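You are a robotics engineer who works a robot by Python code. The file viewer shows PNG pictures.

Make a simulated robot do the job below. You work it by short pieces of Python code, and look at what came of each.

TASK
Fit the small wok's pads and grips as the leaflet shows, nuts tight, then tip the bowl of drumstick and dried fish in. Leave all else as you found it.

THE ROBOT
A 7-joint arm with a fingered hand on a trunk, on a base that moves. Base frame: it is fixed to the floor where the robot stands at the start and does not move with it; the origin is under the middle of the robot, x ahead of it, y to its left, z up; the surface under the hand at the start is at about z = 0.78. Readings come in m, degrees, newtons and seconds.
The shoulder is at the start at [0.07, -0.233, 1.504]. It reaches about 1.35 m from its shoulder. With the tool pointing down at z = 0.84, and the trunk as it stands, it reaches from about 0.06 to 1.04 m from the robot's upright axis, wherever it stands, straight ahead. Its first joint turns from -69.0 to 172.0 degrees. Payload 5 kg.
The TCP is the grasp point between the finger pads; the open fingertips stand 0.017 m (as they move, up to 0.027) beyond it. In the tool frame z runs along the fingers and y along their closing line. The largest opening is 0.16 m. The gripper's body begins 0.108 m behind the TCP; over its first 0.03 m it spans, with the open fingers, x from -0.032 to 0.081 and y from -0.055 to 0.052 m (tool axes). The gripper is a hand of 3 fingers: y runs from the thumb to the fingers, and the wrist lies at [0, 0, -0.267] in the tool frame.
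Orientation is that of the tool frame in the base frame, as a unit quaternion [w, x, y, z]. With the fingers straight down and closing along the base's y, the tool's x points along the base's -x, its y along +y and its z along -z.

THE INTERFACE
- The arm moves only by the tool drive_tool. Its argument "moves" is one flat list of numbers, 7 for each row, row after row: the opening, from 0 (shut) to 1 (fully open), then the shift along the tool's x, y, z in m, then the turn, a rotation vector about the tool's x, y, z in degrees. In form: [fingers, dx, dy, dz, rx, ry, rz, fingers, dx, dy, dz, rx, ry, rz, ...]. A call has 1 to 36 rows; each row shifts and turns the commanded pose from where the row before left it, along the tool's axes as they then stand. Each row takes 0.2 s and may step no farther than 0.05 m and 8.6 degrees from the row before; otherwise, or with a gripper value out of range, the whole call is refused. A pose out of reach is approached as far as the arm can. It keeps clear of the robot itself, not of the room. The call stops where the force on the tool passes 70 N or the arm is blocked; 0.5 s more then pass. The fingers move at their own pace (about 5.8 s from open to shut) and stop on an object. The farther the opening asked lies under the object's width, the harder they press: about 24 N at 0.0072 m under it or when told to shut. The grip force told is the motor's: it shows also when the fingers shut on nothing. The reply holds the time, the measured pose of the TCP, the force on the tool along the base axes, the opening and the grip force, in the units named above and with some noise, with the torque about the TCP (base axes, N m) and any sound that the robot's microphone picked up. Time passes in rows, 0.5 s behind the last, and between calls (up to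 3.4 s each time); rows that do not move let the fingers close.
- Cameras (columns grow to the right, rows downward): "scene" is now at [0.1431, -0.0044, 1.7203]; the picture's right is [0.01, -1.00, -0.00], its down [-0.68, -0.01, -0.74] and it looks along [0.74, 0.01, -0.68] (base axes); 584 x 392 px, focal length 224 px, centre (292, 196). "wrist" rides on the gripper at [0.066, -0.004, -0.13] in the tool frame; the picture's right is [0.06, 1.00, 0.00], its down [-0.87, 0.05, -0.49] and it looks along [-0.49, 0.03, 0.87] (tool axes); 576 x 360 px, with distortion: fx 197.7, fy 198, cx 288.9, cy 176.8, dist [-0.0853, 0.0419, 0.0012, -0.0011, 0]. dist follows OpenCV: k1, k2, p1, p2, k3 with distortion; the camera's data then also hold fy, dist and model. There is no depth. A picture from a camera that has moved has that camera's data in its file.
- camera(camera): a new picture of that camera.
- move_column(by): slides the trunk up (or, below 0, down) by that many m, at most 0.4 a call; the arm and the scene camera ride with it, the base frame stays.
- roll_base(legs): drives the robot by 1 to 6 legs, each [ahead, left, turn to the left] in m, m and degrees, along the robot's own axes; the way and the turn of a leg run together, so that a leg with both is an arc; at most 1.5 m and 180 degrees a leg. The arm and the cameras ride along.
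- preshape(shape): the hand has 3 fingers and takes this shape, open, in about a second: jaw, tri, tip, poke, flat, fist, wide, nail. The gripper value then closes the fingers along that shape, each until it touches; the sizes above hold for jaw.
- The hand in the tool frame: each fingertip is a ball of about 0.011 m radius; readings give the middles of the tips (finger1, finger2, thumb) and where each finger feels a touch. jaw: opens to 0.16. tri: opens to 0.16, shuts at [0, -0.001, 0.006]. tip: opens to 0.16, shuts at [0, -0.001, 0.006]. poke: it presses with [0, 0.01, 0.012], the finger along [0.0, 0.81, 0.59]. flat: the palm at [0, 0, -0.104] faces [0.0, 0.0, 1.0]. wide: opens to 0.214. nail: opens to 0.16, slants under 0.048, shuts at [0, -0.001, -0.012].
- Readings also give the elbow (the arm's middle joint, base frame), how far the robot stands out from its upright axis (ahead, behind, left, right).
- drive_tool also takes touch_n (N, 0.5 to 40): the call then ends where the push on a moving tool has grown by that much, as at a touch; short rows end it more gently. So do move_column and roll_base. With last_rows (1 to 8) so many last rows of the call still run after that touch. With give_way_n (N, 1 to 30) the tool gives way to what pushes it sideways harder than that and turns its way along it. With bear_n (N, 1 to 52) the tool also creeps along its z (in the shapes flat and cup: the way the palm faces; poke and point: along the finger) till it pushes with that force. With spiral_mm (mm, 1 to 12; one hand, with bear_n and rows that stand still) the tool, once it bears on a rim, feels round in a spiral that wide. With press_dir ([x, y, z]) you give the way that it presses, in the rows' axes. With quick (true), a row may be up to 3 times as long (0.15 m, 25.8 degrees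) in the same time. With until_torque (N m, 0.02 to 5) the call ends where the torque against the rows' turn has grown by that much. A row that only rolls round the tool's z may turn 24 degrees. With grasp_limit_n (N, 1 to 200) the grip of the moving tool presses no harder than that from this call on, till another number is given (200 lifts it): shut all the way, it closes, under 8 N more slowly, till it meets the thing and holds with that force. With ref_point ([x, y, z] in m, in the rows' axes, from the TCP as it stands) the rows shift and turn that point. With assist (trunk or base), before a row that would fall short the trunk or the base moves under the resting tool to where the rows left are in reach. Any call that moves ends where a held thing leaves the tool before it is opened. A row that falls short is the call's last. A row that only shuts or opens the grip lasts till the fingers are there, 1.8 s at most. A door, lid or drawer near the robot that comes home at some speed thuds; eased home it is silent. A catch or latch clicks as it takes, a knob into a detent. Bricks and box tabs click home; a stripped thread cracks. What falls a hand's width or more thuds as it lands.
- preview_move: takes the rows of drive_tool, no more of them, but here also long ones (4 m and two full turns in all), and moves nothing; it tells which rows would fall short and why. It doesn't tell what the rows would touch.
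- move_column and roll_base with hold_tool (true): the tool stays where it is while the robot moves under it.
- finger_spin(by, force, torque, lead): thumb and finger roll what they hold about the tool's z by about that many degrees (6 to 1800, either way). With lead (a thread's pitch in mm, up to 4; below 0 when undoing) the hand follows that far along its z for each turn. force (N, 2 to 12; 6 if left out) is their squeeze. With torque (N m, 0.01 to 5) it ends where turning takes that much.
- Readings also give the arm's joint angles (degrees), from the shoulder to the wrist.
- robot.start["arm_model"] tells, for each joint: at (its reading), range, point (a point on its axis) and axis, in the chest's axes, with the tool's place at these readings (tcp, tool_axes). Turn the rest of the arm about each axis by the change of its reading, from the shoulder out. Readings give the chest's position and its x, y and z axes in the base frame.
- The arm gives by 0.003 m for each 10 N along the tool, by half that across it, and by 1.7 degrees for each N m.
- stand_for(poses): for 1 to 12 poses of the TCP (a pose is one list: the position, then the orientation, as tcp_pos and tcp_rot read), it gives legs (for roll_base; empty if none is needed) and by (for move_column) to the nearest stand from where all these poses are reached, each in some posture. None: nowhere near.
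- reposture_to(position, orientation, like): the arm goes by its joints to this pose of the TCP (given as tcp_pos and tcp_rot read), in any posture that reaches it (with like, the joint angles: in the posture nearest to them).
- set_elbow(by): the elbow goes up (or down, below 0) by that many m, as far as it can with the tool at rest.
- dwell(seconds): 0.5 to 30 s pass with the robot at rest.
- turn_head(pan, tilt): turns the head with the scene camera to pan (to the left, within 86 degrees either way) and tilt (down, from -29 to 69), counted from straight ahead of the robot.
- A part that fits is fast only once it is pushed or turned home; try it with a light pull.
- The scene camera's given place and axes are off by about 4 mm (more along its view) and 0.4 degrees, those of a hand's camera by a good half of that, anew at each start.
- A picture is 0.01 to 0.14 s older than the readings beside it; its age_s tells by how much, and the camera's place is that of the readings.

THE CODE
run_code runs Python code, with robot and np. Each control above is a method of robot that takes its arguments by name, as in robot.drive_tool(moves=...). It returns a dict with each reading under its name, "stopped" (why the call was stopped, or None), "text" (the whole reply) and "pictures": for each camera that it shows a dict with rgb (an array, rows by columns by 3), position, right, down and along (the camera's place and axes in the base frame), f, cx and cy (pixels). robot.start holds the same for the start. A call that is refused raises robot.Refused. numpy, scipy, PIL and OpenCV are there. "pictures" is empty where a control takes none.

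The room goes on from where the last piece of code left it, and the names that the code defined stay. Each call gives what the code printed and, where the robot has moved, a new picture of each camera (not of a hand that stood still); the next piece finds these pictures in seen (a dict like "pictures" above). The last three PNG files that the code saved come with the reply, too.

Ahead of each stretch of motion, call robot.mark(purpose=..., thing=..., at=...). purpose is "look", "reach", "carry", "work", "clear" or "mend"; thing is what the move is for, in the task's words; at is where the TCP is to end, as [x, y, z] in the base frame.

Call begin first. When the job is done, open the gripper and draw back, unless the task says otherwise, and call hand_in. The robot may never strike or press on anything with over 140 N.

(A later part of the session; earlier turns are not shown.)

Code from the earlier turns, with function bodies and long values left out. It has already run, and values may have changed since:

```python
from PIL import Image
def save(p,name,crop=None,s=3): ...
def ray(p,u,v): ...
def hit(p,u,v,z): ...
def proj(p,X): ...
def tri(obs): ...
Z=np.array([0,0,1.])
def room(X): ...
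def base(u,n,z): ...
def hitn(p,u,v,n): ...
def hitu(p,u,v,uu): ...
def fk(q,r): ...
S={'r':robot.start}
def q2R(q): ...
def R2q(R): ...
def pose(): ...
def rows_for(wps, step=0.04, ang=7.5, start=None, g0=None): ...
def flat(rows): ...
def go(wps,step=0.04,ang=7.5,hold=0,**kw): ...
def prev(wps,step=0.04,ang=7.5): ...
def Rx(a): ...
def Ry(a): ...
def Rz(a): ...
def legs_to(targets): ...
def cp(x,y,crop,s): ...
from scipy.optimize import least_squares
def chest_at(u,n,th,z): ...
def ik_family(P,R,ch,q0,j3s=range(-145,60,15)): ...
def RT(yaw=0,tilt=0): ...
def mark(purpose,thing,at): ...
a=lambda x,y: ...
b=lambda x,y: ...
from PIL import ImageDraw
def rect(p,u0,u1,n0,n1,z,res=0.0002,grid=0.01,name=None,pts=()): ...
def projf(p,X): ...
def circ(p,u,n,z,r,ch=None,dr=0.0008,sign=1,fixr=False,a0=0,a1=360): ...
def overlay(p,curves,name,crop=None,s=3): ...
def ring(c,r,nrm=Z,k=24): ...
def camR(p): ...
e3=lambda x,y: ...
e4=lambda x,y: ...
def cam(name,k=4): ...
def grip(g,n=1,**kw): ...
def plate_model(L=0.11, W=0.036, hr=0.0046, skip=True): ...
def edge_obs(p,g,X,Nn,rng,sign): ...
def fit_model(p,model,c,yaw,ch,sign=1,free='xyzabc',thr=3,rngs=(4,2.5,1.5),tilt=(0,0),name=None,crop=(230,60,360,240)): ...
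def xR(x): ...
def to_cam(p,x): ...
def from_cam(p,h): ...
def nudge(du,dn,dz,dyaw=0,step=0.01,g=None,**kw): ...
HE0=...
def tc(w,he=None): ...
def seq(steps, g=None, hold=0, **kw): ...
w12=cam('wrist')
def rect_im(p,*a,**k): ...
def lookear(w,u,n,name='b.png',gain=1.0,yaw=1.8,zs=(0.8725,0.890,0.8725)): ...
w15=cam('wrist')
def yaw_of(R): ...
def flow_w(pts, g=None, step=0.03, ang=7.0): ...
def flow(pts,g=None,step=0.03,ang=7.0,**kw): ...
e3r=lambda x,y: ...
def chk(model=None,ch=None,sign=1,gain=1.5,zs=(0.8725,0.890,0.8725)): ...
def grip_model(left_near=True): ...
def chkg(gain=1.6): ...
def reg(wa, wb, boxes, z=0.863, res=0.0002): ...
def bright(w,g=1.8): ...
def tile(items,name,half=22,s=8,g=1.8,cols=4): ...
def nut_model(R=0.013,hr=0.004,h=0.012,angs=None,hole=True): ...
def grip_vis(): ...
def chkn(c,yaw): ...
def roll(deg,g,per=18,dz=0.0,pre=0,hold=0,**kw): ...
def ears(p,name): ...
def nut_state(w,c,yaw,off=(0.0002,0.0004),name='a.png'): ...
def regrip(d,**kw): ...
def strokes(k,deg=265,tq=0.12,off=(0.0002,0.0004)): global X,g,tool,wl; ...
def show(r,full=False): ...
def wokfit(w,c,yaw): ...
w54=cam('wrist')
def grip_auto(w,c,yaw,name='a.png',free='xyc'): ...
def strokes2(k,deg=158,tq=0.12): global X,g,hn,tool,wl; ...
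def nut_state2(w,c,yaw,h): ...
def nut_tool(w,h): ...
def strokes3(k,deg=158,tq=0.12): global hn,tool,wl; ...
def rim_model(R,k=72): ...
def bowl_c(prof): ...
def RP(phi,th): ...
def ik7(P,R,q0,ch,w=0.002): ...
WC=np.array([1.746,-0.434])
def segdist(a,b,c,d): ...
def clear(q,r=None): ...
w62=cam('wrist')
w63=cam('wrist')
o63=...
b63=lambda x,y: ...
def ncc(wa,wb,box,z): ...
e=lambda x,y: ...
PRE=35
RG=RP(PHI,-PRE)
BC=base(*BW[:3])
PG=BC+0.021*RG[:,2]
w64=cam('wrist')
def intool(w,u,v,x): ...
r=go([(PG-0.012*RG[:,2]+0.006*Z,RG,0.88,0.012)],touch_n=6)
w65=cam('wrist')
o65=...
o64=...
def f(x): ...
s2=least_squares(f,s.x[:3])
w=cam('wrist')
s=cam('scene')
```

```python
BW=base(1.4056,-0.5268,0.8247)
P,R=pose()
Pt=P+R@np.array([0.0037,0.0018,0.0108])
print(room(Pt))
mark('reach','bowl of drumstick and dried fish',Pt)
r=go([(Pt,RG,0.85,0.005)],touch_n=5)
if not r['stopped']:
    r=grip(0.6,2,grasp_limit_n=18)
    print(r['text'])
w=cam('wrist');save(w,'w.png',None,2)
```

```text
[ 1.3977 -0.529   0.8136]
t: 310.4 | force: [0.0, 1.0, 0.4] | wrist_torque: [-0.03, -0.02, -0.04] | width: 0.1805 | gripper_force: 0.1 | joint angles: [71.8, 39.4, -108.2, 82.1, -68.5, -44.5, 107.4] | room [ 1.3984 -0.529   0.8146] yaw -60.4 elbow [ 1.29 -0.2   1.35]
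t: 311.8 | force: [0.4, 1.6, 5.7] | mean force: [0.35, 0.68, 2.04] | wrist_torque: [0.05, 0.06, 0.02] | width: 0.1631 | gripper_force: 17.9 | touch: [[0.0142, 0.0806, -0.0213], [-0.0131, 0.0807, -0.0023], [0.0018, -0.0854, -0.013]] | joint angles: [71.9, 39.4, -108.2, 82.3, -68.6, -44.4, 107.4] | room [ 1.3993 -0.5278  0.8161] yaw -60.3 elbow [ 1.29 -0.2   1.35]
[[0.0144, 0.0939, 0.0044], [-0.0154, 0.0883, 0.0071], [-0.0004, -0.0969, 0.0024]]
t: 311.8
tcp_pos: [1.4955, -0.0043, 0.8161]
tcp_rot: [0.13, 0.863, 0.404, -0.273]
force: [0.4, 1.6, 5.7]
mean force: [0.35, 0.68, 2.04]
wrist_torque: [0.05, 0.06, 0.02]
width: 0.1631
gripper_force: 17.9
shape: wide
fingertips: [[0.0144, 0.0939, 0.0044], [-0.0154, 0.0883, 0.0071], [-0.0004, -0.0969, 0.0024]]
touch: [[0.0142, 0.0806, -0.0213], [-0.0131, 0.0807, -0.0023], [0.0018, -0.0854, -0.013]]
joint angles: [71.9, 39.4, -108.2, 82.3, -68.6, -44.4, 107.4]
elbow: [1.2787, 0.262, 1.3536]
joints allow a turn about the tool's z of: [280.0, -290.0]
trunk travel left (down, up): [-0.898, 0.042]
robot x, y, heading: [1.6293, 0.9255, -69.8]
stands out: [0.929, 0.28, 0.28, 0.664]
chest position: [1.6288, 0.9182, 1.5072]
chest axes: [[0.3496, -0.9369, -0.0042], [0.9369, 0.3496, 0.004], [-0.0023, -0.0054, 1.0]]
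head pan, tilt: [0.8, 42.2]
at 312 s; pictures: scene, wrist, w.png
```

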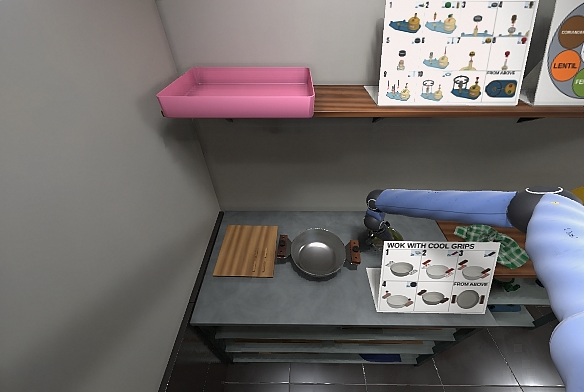

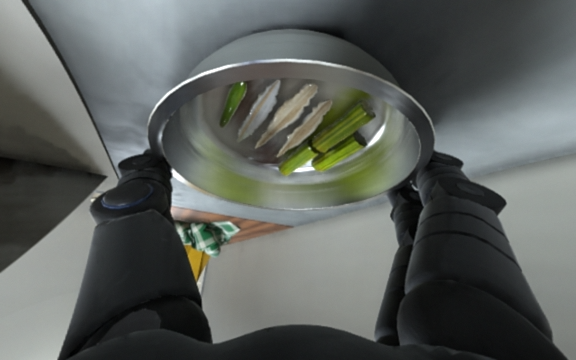

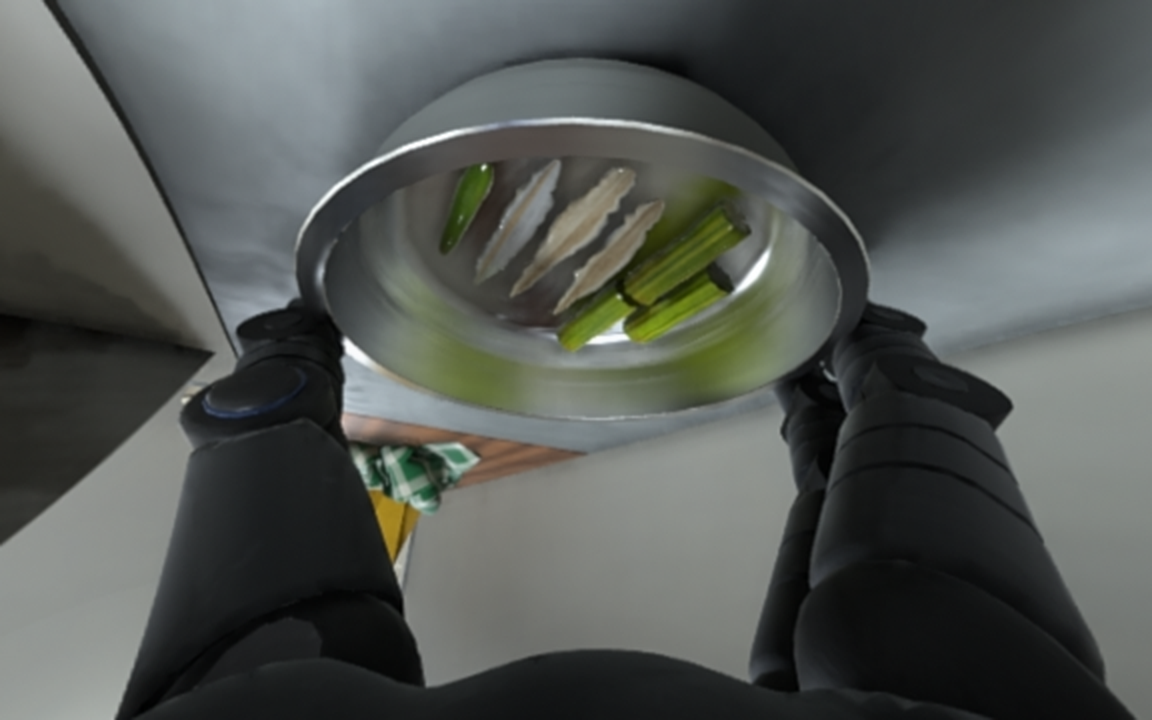

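```python
P0,R0=pose(); PB=P0.copy(); print(room(PB))
ct=np.array([0.001,-0.0016,-0.0124])
d=base(np.cos(np.radians(210)),np.sin(np.radians(210)),0)
def bp(c,t,phi=210):
    R=RP(phi,t-PRE); return np.array(c)-R@ct,R
C0=P0+RG@ct; print('rim centre',room(C0))
W0=base(WC[0],WC[1],0)
def pc(t,z): return W0-(0.02+0.084*np.cos(np.radians(t)))*d+Z*z
path=[(C0+Z*0.03,0),(base(1.412,-0.529,0.92),0),(base(1.45,-0.529,0.975),0),(base(1.52,-0.525,0.992),6),(base(1.60,-0.508,0.997),18),(base(1.68,-0.475,0.995),35),(base(1.745,-0.435,0.98),53),(W0-0.035*d+Z*0.958,70)]
path+=[(pc(t,z),t) for t,z in ((82,0.95),(95,0.947),(105,0.946),(115,0.945),(125,0.945),(132,0.945))]
q=np.array(S['r']['joint angles'] if 'joint angles' in S['r'] else S['r']['joint_angles'])
for c,t in path:
    P,R=bp(c,t);q,e=ik7(P,R,q,S['r']);pts=fk(q,S['r'])[2]
    print(t,room(P).round(3),q.round(0),'%.4f'%e,clear(q),'elb',room(pts[3]).round(2),'wr',room(pts[5]).round(2))
print(S['g'])
_=prev([(*bp(c,t),None) for c,t in path],step=0.045,ang=8)
```

```text
[ 1.3993 -0.5278  0.8161]
rim centre [ 1.4054 -0.5224  0.8257]
0 [ 1.399 -0.528  0.846] [  73.   40. -108.   84.  -71.  -43.  108.] 0.0000 [0.351, 0.16, 0.103, 0.103] elb [ 1.28 -0.2   1.37] wr [ 1.53 -0.45  1.06]
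0 [ 1.406 -0.534  0.91 ] [  77.   41. -106.   88.  -77.  -42.  111.] 0.0000 [0.38, 0.214, 0.134, 0.128] elb [ 1.27 -0.2   1.4 ] wr [ 1.54 -0.46  1.13]
0 [ 1.444 -0.534  0.965] [  85.   38. -111.   92.  -82.  -37.  119.] 0.0001 [0.419, 0.266, 0.18, 0.146] elb [ 1.3  -0.23  1.45] wr [ 1.58 -0.46  1.18]
6 [ 1.515 -0.53   0.982] [  88.   35. -112.   93.  -82.  -28.  123.] 0.0001 [0.435, 0.306, 0.225, 0.16] elb [ 1.33 -0.25  1.47] wr [ 1.63 -0.47  1.21]
18 [ 1.597 -0.512  0.985] [  87.   33. -107.   94.  -80.  -18.  122.] 0.0000 [0.429, 0.333, 0.266, 0.176] elb [ 1.34 -0.26  1.47] wr [ 1.66 -0.47  1.24]
35 [ 1.68  -0.477  0.983] [  84.   34. -101.   94.  -76.   -6.  120.] 0.0001 [0.41, 0.335, 0.283, 0.2] elb [ 1.33 -0.25  1.45] wr [ 1.68 -0.48  1.25]
53 [ 1.748 -0.435  0.968] [ 78.  36. -96.  93. -70.   6. 117.] 0.0001 [0.374, 0.299, 0.262, 0.22] elb [ 1.32 -0.24  1.41] wr [ 1.68 -0.48  1.22]
70 [ 1.783 -0.415  0.947] [ 72.  37. -93.  88. -64.  19. 111.] 0.0001 [0.337, 0.245, 0.221, 0.209] elb [ 1.31 -0.22  1.36] wr [ 1.65 -0.49  1.17]
82 [ 1.782 -0.415  0.941] [ 69.  37. -91.  82. -63.  31. 105.] 0.0001 [0.319, 0.213, 0.199, 0.191] elb [ 1.31 -0.21  1.34] wr [ 1.61 -0.51  1.12]
95 [ 1.767 -0.424  0.94 ] [ 67.  35. -93.  72. -63.  47.  96.] 0.0001 [0.303, 0.187, 0.195, 0.185] elb [ 1.32 -0.21  1.32] wr [ 1.57 -0.54  1.07]
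105 [ 1.755 -0.431  0.941] [ 68.  33. -98.  63. -64.  62.  90.] 0.0002 [0.292, 0.17, 0.207, 0.191] elb [ 1.35 -0.23  1.32] wr [ 1.54 -0.56  1.03]
115 [ 1.744 -0.437  0.942] [  69.   29. -109.   55.  -60.   80.   87.] 0.0003 [0.286, 0.156, 0.221, 0.202] elb [ 1.38 -0.25  1.32] wr [ 1.52 -0.57  0.99]
125 [ 1.733 -0.443  0.944] [  69.   25. -116.   48.  -51.   97.   90.] 0.0002 [0.269, 0.131, 0.221, 0.213] elb [ 1.41 -0.25  1.3 ] wr [ 1.5  -0.58  0.94]
132 [ 1.726 -0.447  0.946] [  66.   23. -118.   43.  -45.  107.   93.] 0.0001 [0.25, 0.109, 0.222, 0.22] elb [ 1.43 -0.25  1.28] wr [ 1.5  -0.58  0.91]
0.6
29 rows
every row is in reach
fingertips at the last pose, as now bent (base frame): [[1.847, 0.126, 0.959], [1.848, 0.134, 0.929], [1.7, 0.247, 0.944]]
at 312 s; pictures: scene, wrist
```

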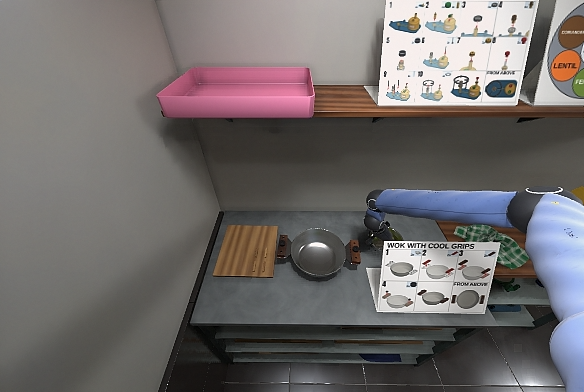

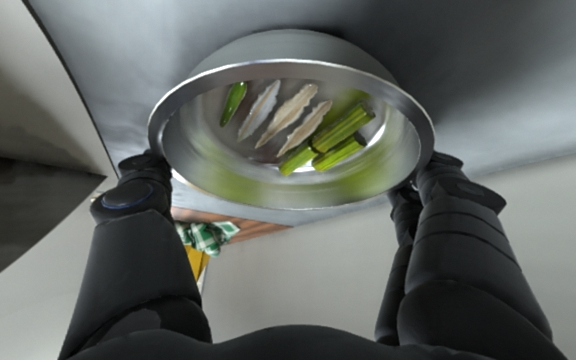

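```python
mark('carry','bowl of drumstick and dried fish',bp(*path[7])[0])
T0=np.array(S['r']['touch'])
r=go([(*bp(C0+Z*0.008,0),None,0.005),(*bp(C0+Z*0.045,0),None,0.013)])
print(np.array(r['touch'])-T0)
w=cam('wrist');save(w,'w.png',None,2)
```

```text
t: 313.2 | force: [0.6, 0.0, 0.7] | wrist_torque: [-0.03, -0.02, -0.02] | width: 0.1398 | gripper_force: 0.2 | joint angles: [74.7, 41.2, -107.3, 86.1, -73.1, -43.6, 109.6] | stopped in row 5: the held thing left the tool; the commanded pose is now the measured one | room [ 1.3975 -0.5277  0.8594] yaw -60.1 elbow [ 1.28 -0.2   1.38]
Traceback (most recent call last):
  File "code96", line 4, in <module>
    print(np.array(r['touch'])-T0)
                   ~^^^^^^^^^
KeyError: 'touch'
at 313 s; pictures: scene, wrist
```

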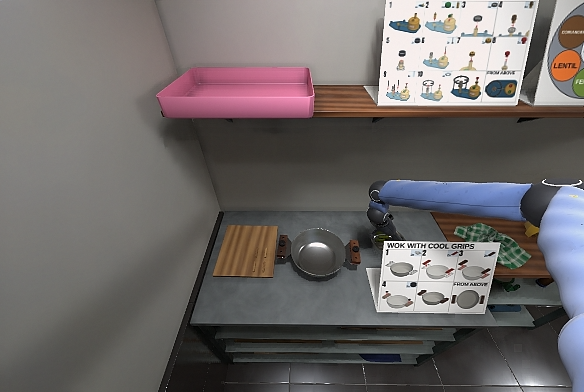

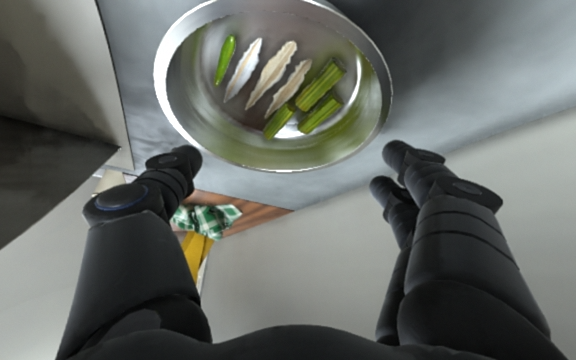

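```python
print(S['r']['text'])
w=cam('wrist');wq=tc(w)
overlay(wq,[ring(BW,0.0843,Z,60)],'w.png',(100,0,450,220),4)
s=cam('scene');save(s,'s.png',(330,170,450,290),7)
```

```text
t: 313.2
tcp_pos: [1.4938, -0.0049, 0.8594]
tcp_rot: [0.128, 0.863, 0.406, -0.272]
force: [0.6, 0.0, 0.7]
wrist_torque: [-0.03, -0.02, -0.02]
width: 0.1398
gripper_force: 0.2
shape: wide
fingertips: [[0.0148, 0.0734, 0.0102], [-0.0149, 0.071, 0.01], [0.0001, -0.0728, 0.0087]]
joint angles: [74.7, 41.2, -107.3, 86.1, -73.1, -43.6, 109.6]
elbow: [1.2659, 0.2586, 1.3792]
joints allow a turn about the tool's z of: [70.0, -290.0]
trunk travel left (down, up): [-0.898, 0.042]
robot x, y, heading: [1.6293, 0.9255, -69.8]
stands out: [0.912, 0.28, 0.28, 0.678]
chest position: [1.6281, 0.919, 1.5079]
chest axes: [[0.3496, -0.9369, -0.0045], [0.9369, 0.3496, 0.0046], [-0.0027, -0.0058, 1.0]]
head pan, tilt: [0.8, 42.2]
stopped in row 5: the held thing left the tool; the commanded pose is now the measured one
at 313 s; pictures: w.png, s.png
```

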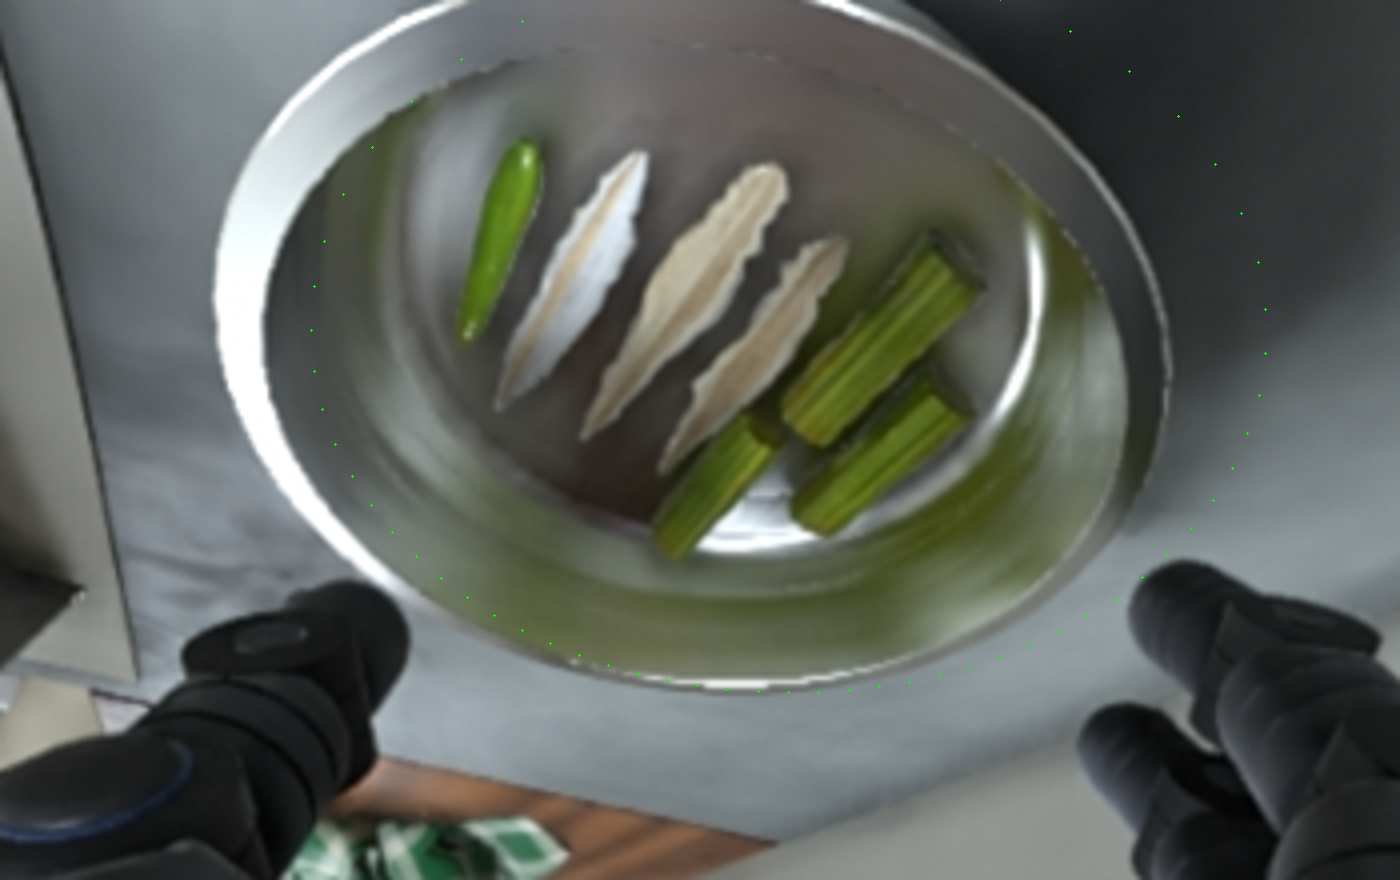

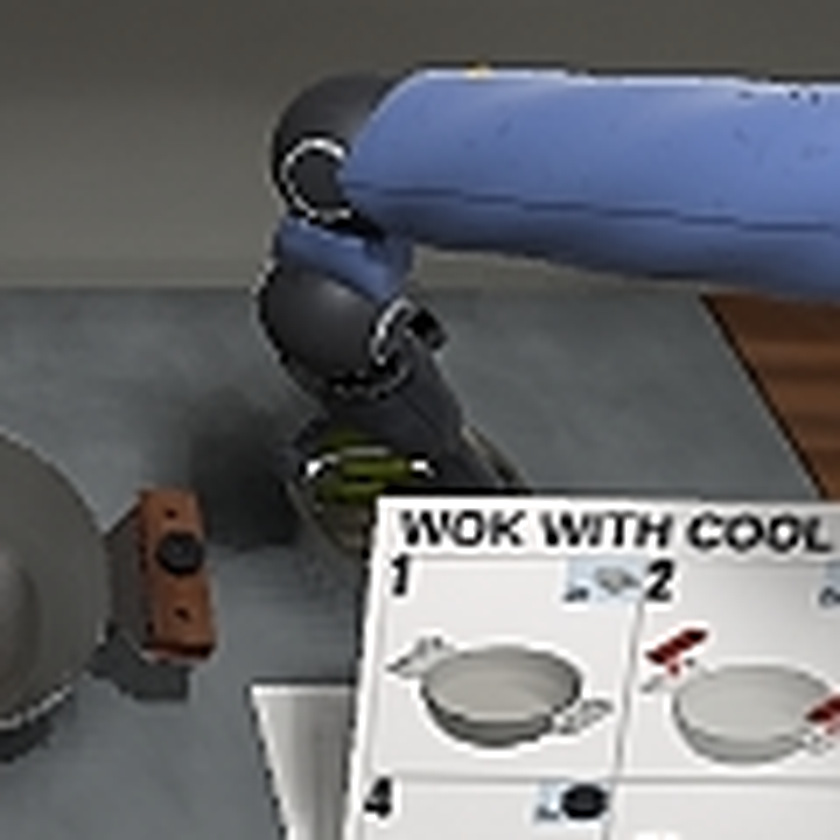

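```python
def topx(L,crop=(100,0),s=4): return [((x+0.5)/s-0.5+crop[0],(y+0.5)/s-0.5+crop[1]) for x,y in L]
outer=topx([(430,1),(340,50),(265,132),(226,215),(213,300),(222,390),(262,485),(330,565),(480,645),(600,679),(740,692),(880,682),(1000,640),(1100,560),(1155,470),(1173,375),(1160,280),(1110,175),(1020,85),(900,12)])
inner=topx([(440,90),(330,170),(278,250),(264,330),(285,430),(340,525),(560,50),(700,45),(850,82),(1000,160),(1090,265),(1128,380),(1115,480)])
for L in (outer,inner):
    X=np.array([room(hit(wq,u,v,0.8247)) for u,v in L])[:,:2]
    f=least_squares(lambda p:np.linalg.norm(X-p[:2],axis=1)-p[2],[1.4,-0.52,0.08]);print(f.x.round(4),np.round(f.fun*1000,1))
print(robot.start['text'][:600])
```

```text
[ 1.3952 -0.5144  0.0863] [-0.6 -0.6 -1.  -1.3 -1.2 -0.2  2.1  4.3  0.3 -2.2 -3.4  0.5  1.6  0.4  0.1 -0.   0.1  0.5  0.2  0.2]
[ 1.3955 -0.5153  0.0789] [-0.  -0.   0.2 -0.  -0.6  0.4  0.2  0.1 -0.3  0.2 -0.1 -0.   0. ]
t: 0.0
tcp_pos: [0.7899, -0.1303, 0.8893]
tcp_rot: [0.0, 0.0, 1.0, 0.0]
force: [0.0, 0.5, -0.1]
wrist_torque: [0.03, -0.02, 0.0]
width: 0.1597
gripper_force: 0.1
shape: jaw
fingertips: [[0.0146, 0.0905, 0.0069], [-0.0153, 0.0899, 0.007], [0.0003, -0.0921, 0.0042]]
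joint angles: [66.3, 28.6, -81.9, 84.0, -84.0, -20.4, 52.8]
elbow: [0.5389, -0.4692, 1.3033]
trunk travel left (down, up): [-0.894, 0.046]
robot x, y, heading: [0.0002, -0.0004, -0.0]
stands out: [0.894, 0.28, 0.28, 0.564]
chest position: [0.008, -0.0046, 1.5039]
chest axes: [[1.0, 0.0, -0.0051], [0.0, 1.0, 0.0033], [0.0051, -0.0033,
at 313 s; pictures: none, as the robot has not moved
```

```python
for k,v in list(globals().items()):
    if isinstance(v,dict) and 'rgb' in v and 'tips' in v and v['rgb'].shape[0]==360: print(k,np.round(v['tips'],4).tolist(),room(v['P']))
print([k for k in S])
import os;print(os.listdir('.'))
```

```text
w [[0.0148, 0.0734, 0.0102], [-0.0149, 0.071, 0.01], [0.0001, -0.0728, 0.0087]] [ 1.3975 -0.5277  0.8594]
w7 [[0.0153, 0.0389, 0.006], [-0.0151, 0.0393, 0.0062], [0.0004, -0.0398, 0.005]] [ 2.0119 -0.3711  0.8344]
w8 [[0.0153, 0.0389, 0.006], [-0.0151, 0.0393, 0.0062], [0.0004, -0.0398, 0.005]] [ 2.0118 -0.3689  0.8122]
w9 [[0.0145, 0.0275, 0.0056], [-0.0152, 0.028, 0.006], [-0.0004, -0.0261, 0.005]] [ 2.0117 -0.3688  0.8126]
w10 [[0.0145, 0.0275, 0.0056], [-0.0152, 0.028, 0.006], [-0.0004, -0.0261, 0.005]] [ 1.9278 -0.4239  0.9098]
w11 [[0.0145, 0.0275, 0.0056], [-0.0152, 0.028, 0.006], [-0.0004, -0.0261, 0.005]] [ 1.8926 -0.4271  0.9005]
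wb [[0.0158, 0.027, 0.0059], [-0.015, 0.0286, 0.0061], [-0.0001, -0.0283, 0.0048]] [ 2.1139 -0.5488  0.8334]
w12 [[0.0152, 0.0273, 0.0061], [-0.0152, 0.0272, 0.0058], [-0.0004, -0.0261, 0.005]] [ 1.8918 -0.4279  0.8956]
w13 [[0.0152, 0.0273, 0.0061], [-0.0152, 0.0272, 0.0058], [-0.0004, -0.0261, 0.005]] [ 1.8935 -0.4274  0.8888]
w14 [[0.0152, 0.0273, 0.0061], [-0.0152, 0.0272, 0.0058], [-0.0004, -0.0261, 0.005]] [ 1.8919 -0.4291  0.8774]
w15 [[0.0147, 0.037, 0.0069], [-0.0146, 0.0366, 0.0049], [-0.0005, -0.0378, 0.0051]] [ 1.8926 -0.4278  0.9173]
w16 [[0.0147, 0.037, 0.0069], [-0.0146, 0.0366, 0.0049], [-0.0005, -0.0378, 0.0051]] [ 2.0106 -0.4492  0.835 ]
w17 [[0.0153, 0.0262, 0.0054], [-0.0147, 0.0263, 0.0058], [0.0003, -0.0273, 0.0045]] [ 2.0111 -0.4472  0.8124]
w18 [[0.0153, 0.0262, 0.0054], [-0.0144, 0.0264, 0.0057], [0.0003, -0.0273, 0.0045]] [ 1.6163 -0.4598  0.9138]
w19 [[0.0153, 0.0262, 0.0054], [-0.0144, 0.0264, 0.0057], [0.0003, -0.0273, 0.0045]] [ 1.5696 -0.439   0.9029]
w20 [[0.0153, 0.0262, 0.0054], [-0.0144, 0.0264, 0.0057], [0.0003, -0.0273, 0.0045]] [ 1.5701 -0.439   0.8871]
w21 [[0.0153, 0.0262, 0.0054], [-0.0144, 0.0264, 0.0057], [0.0003, -0.0273, 0.0045]] [ 1.5697 -0.4376  0.8805]
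w22 [[0.0148, 0.0365, 0.0067], [-0.0153, 0.0364, 0.0061], [0.0001, -0.0367, 0.0043]] [ 1.571  -0.4383  0.9194]
w23 [[0.0146, 0.0372, 0.0057], [-0.0153, 0.0364, 0.0061], [-0.0001, -0.0378, 0.0045]] [ 2.0932 -0.3964  0.8403]
w24 [[0.0149, 0.0274, 0.006], [-0.0151, 0.0267, 0.007], [-0.0001, -0.0268, 0.0034]] [ 2.0934 -0.3942  0.8105]
w25 [[0.0149, 0.0274, 0.006], [-0.0151, 0.0267, 0.007], [-0.0001, -0.0268, 0.0034]] [ 1.9371 -0.4489  0.916 ]
w26 [[0.0149, 0.0274, 0.006], [-0.0151, 0.0267, 0.007], [-0.0001, -0.0268, 0.0034]] [ 1.8916 -0.4259  0.9102]
w27 [[0.0149, 0.0274, 0.006], [-0.0151, 0.0267, 0.007], [0.0003, -0.027, 0.0052]] [ 1.8943 -0.4257  0.8891]
w28 [[0.0152, 0.0272, 0.0075], [-0.0151, 0.0267, 0.007], [0.0003, -0.027, 0.0052]] [ 1.8934 -0.4275  0.8802]
w29 [[0.0149, 0.0375, 0.007], [-0.015, 0.0357, 0.007], [0.0002, -0.0372, 0.0051]] [ 1.8921 -0.4275  0.9185]
w30 [[0.0149, 0.0375, 0.007], [-0.015, 0.0357, 0.007], [0.0002, -0.0372, 0.0051]] [ 2.1662 -0.5042  0.8363]
w31 [[0.0149, 0.0257, 0.0062], [-0.0155, 0.0259, 0.006], [-0.0001, -0.0274, 0.0048]] [ 2.1685 -0.5063  0.8104]
w32 [[0.0149, 0.0257, 0.0062], [-0.0155, 0.0259, 0.006], [-0.0001, -0.0274, 0.0048]] [ 1.6158 -0.4541  0.9173]
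w33 [[0.0149, 0.0257, 0.0062], [-0.0155, 0.0259, 0.006], [-0.0001, -0.0274, 0.0048]] [ 1.5694 -0.4376  0.9081]
w34 [[0.0154, 0.0258, 0.0065], [-0.0155, 0.0259, 0.006], [-0.0001, -0.0274, 0.0048]] [ 1.5701 -0.4375  0.881 ]
w35 [[0.0151, 0.0339, 0.0063], [-0.0155, 0.035, 0.0071], [0.0002, -0.0361, 0.0053]] [ 1.5722 -0.4362  0.92  ]
w36 [[0.0151, 0.026, 0.0071], [-0.0148, 0.0272, 0.0057], [0.0003, -0.0288, 0.0052]] [ 2.0139 -0.5503  0.8346]
w37 [[0.0151, 0.026, 0.0071], [-0.0148, 0.0272, 0.0057], [0.0003, -0.0288, 0.0052]] [ 2.0143 -0.5505  0.8116]
w38 [[0.0152, 0.0203, 0.0067], [-0.0142, 0.0179, 0.006], [-0.0003, -0.0202, 0.005]] [ 2.0148 -0.5494  0.8103]
w39 [[0.0149, 0.0188, 0.0071], [-0.0142, 0.0179, 0.006], [-0.0003, -0.0202, 0.005]] [ 1.8982 -0.4258  0.9264]
w40 [[0.0149, 0.0188, 0.0071], [-0.0142, 0.0179, 0.006], [-0.0003, -0.0202, 0.005]] [ 1.8963 -0.4267  0.9089]
w41 [[0.0151, 0.0195, 0.0065], [-0.0142, 0.0179, 0.006], [-0.0003, -0.0202, 0.005]] [ 1.8964 -0.4266  0.9069]
w42 [[0.0151, 0.0195, 0.0065], [-0.0142, 0.0179, 0.006], [-0.0003, -0.0202, 0.005]] [ 1.8969 -0.4277  0.9071]
w43 [[0.0154, 0.0182, 0.0056], [-0.0151, 0.0171, 0.0061], [-0.0001, -0.0211, 0.0048]] [ 1.8914 -0.4272  0.9013]
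w44 [[0.0156, 0.0229, 0.0075], [-0.0145, 0.0228, 0.0063], [-0.0008, -0.0251, 0.0057]] [ 1.8965 -0.4282  0.9001]
w45 [[0.015, 0.0197, 0.0067], [-0.015, 0.0174, 0.0059], [-0.0005, -0.0199, 0.0047]] [ 1.8941 -0.4259  0.9009]
w46 [[0.0142, 0.0246, 0.0063], [-0.0149, 0.023, 0.0059], [0.0, -0.0246, 0.0052]] [ 1.8968 -0.4277  0.9006]
wl [[0.0151, 0.0193, 0.0067], [-0.0151, 0.0188, 0.0062], [0.0001, -0.0191, 0.0039]] [ 1.5863 -0.42    0.8967]
w47 [[0.0152, 0.0169, 0.0049], [-0.0147, 0.0201, 0.0058], [-0.0001, -0.0208, 0.0045]] [ 1.8926 -0.4348  0.8977]
w48 [[0.0143, 0.0147, 0.0051], [-0.0154, 0.0207, 0.0062], [0.0007, -0.0193, 0.0054]] [ 1.8919 -0.4335  0.8976]
w49 [[0.0143, 0.0147, 0.0051], [-0.0154, 0.0207, 0.0062], [-0.0001, -0.0183, 0.0056]] [ 1.8919 -0.4333  0.8976]
w50 [[0.0152, 0.0134, 0.0056], [-0.015, 0.0227, 0.0058], [-0.0006, -0.0188, 0.0038]] [ 1.8921 -0.4322  0.8967]
w51 [[0.015, 0.028, 0.0062], [-0.015, 0.0286, 0.0061], [-0.0001, -0.0283, 0.0048]] [ 1.892  -0.4331  0.93  ]
w52 [[0.0158, 0.027, 0.0059], [-0.015, 0.0286, 0.0061], [-0.0001, -0.0283, 0.0048]] [ 2.1139 -0.5488  0.8334]
w53 [[0.0156, 0.0223, 0.0053], [-0.0153, 0.0172, 0.0064], [-0.0001, -0.0199, 0.0045]] [ 2.1159 -0.552   0.8112]
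w54 [[0.0147, 0.021, 0.0057], [-0.0155, 0.0158, 0.0058], [0.0, -0.0205, 0.004]] [ 1.5746 -0.4255  0.9311]
w55 [[0.0147, 0.021, 0.0057], [-0.0155, 0.0158, 0.0058], [0.0, -0.0205, 0.004]] [ 1.5731 -0.4223  0.9122]
w56 [[0.0147, 0.021, 0.0057], [-0.0155, 0.0158, 0.0058], [0.0003, -0.0197, 0.005]] [ 1.5726 -0.4222  0.9065]
w57 [[0.015, 0.0201, 0.0058], [-0.0155, 0.0158, 0.0058], [0.0003, -0.0197, 0.005]] [ 1.5737 -0.4275  0.9021]
w58 [[0.0155, 0.0235, 0.006], [-0.0151, 0.0228, 0.0057], [-0.0004, -0.0254, 0.0052]] [ 1.5737 -0.4205  0.9012]
w59 [[0.0154, 0.025, 0.0055], [-0.015, 0.0253, 0.0065], [-0.0007, -0.0271, 0.0046]] [ 1.5728 -0.419   0.901 ]
w60 [[0.0155, 0.0181, 0.0061], [-0.0151, 0.0188, 0.0062], [0.0, -0.0194, 0.0044]] [ 1.5861 -0.4212  0.897 ]
w61 [[0.0159, 0.0146, 0.0059], [-0.0151, 0.0208, 0.0064], [-0.001, -0.0184, 0.0037]] [ 1.5853 -0.4229  0.8957]
w62 [[0.0151, 0.028, 0.0058], [-0.0153, 0.0274, 0.0063], [-0.0009, -0.0292, 0.0048]] [ 1.5849 -0.421   0.937 ]
w63 [[0.0148, 0.0911, 0.0059], [-0.0152, 0.0908, 0.0058], [0.0005, -0.0927, 0.0048]] [ 1.4807 -0.5213  0.9653]
wa [[0.015, 0.028, 0.0062], [-0.015, 0.0286, 0.0061], [-0.0001, -0.0283, 0.0048]] [ 1.892  -0.4331  0.93  ]
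w64 [[0.0153, 0.119, -0.0111], [-0.0143, 0.1183, -0.0119], [0.0004, -0.1191, -0.0146]] [ 1.4192 -0.5185  0.8846]
w65 [[0.0148, 0.1035, -0.0028], [-0.015, 0.1044, -0.0018], [-0.0001, -0.106, -0.0041]] [ 1.3995 -0.5259  0.8246]
wq [[0.0148, 0.0734, 0.0102], [-0.0149, 0.071, 0.01], [0.0001, -0.0728, 0.0087]] [ 1.3975 -0.5277  0.8594]
['r', 'g']
['now.json', '.link', '.new', 'a.png', '.mark', 'c.png', 's.png', 'w.png', '.shown', 'printed.txt', 'pics', 'b.png']
at 313 s; pictures: none, as the robot has not moved
```

```python
w66=w
import cv2
def fplane(w,x_th=0.0,x_f=0.015,sc=8000,yr=0.075):
    q=tc(w);ys=np.arange(-yr,yr,1/sc);zs=np.arange(0.025,-0.085,-1/sc)
    Y,Zz=np.meshgrid(ys,zs);X=np.where(Y<0,x_th,x_f)
    Pw=w['P']+np.stack([X,Y,Zz],-1).reshape(-1,3)@w['R'].T
    uv=projf(q,Pw).reshape(Y.shape+(2,)).astype(np.float32)
    img=(255*(np.asarray(w['rgb']).astype(np.float32)/255)**0.5).astype(np.float32)
    o=cv2.remap(img,uv[...,0],uv[...,1],cv2.INTER_CUBIC).clip(0,255).astype(np.uint8)
    im=Image.fromarray(o);dr=ImageDraw.Draw(im)
    for y in np.arange(-0.12,0.121,0.01):
        for z in np.arange(0.02,-0.081,-0.01):
            a,b=(y+yr)*sc,(0.025-z)*sc;dr.ellipse([a-1.5,b-1.5,a+1.5,b+1.5],fill=(255,0,0) if abs(y)<1e-6 or abs(z)<1e-6 else (0,255,0))
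    for t in (w['tips'][0],w['tips'][2]):
        a,b=(t[1]+yr)*sc,(0.025-t[2])*sc;rr=0.011*sc;dr.ellipse([a-rr,b-rr,a+rr,b+rr],outline=(255,255,0))
    return im
fplane(w62).save('a.png');fplane(w54).save('b.png');fplane(w66,sc=5500,yr=0.11).save('c.png')
```

```text
at 313 s; pictures: a.png, b.png, c.png
```

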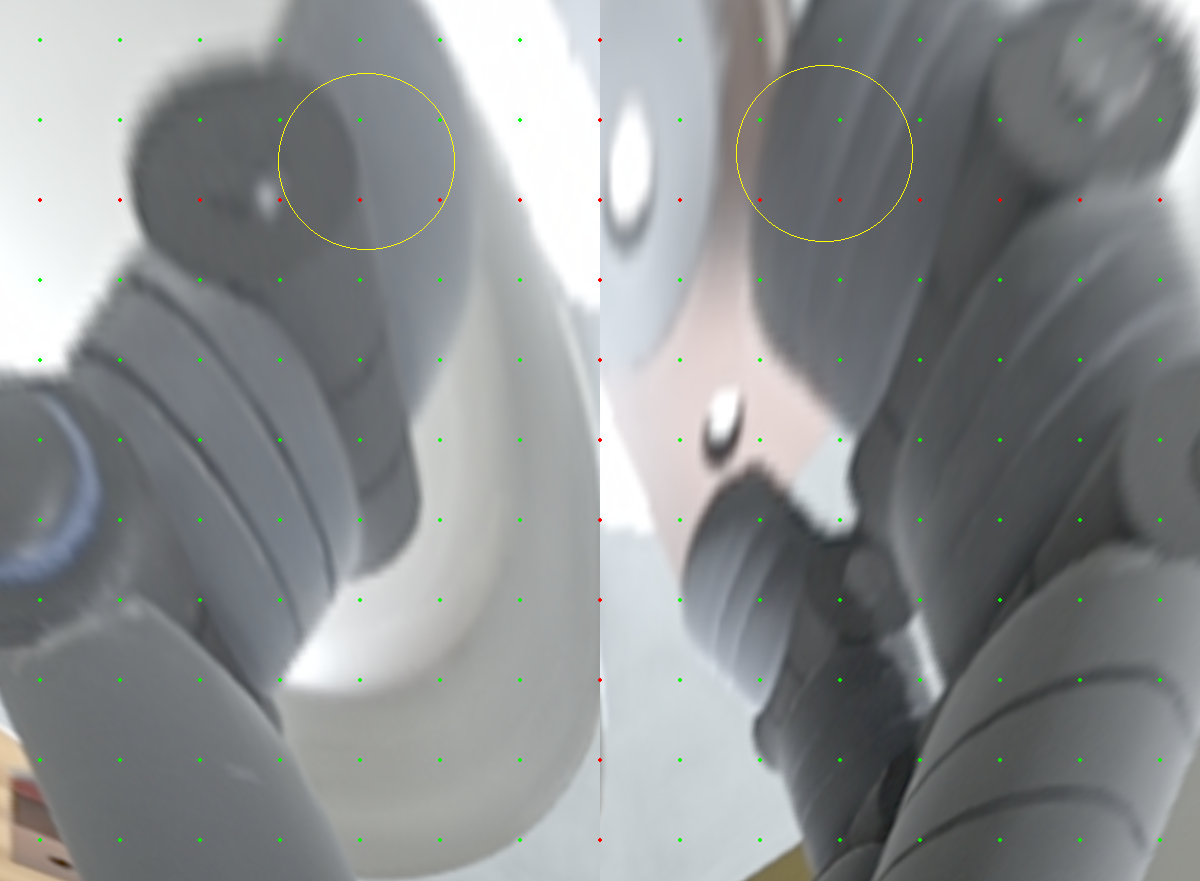

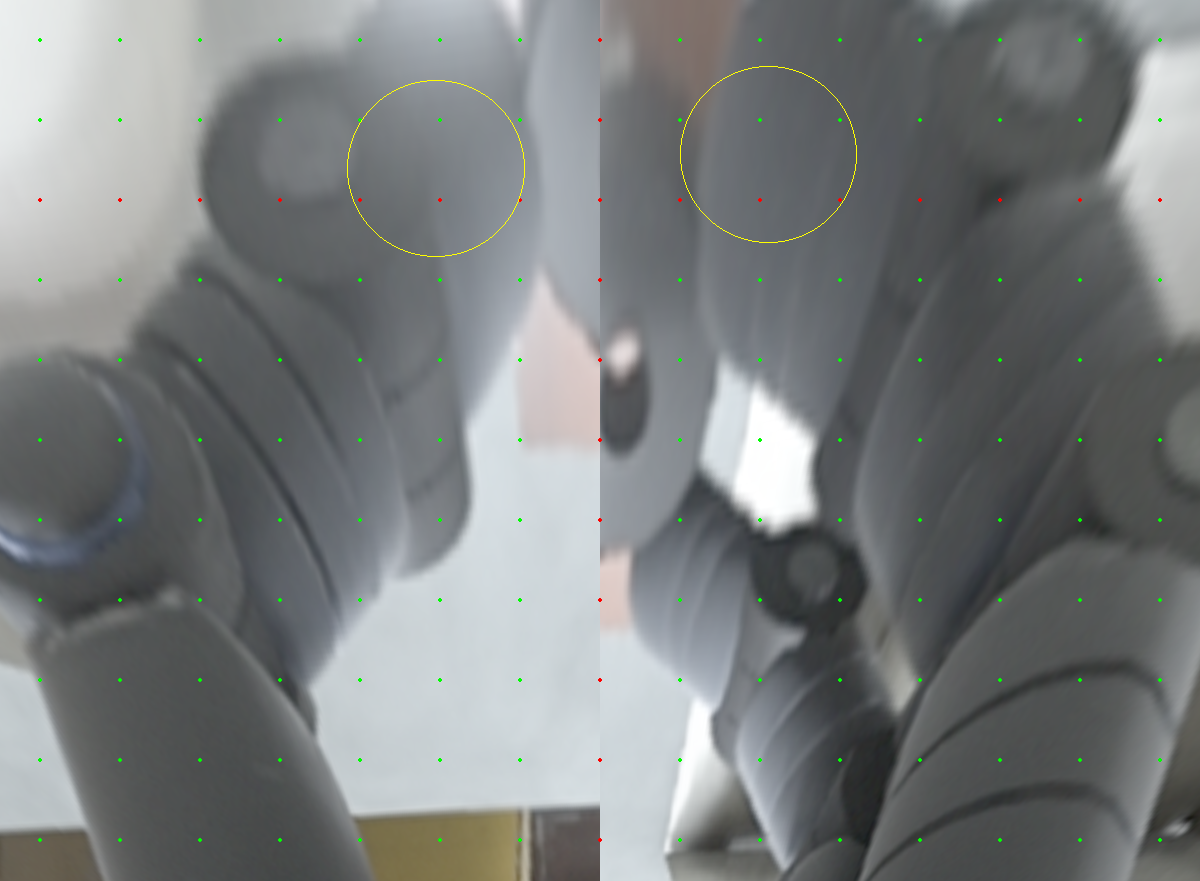

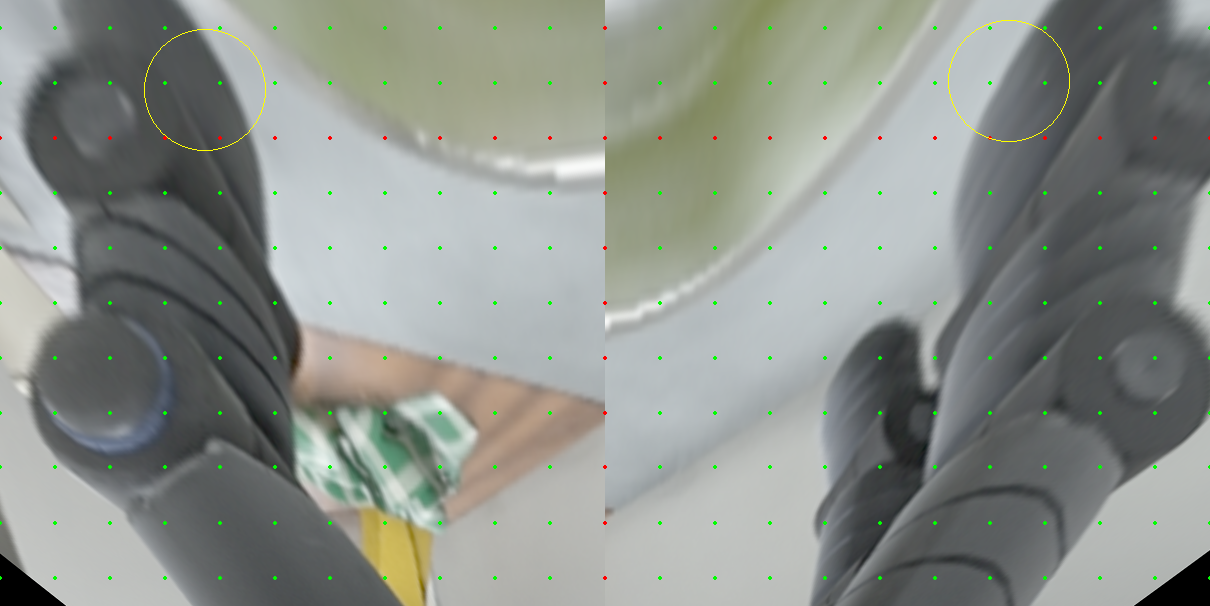

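```python
fplane(w12,0.0115,0.026).save('a.png');fplane(w62,0.0115,0.026).save('b.png');save(bright(w15,0.5) if isinstance(bright(w15,0.5),dict) else w15,'c.png',None,2)
```

```text
at 313 s; pictures: a.png, b.png, c.png
```

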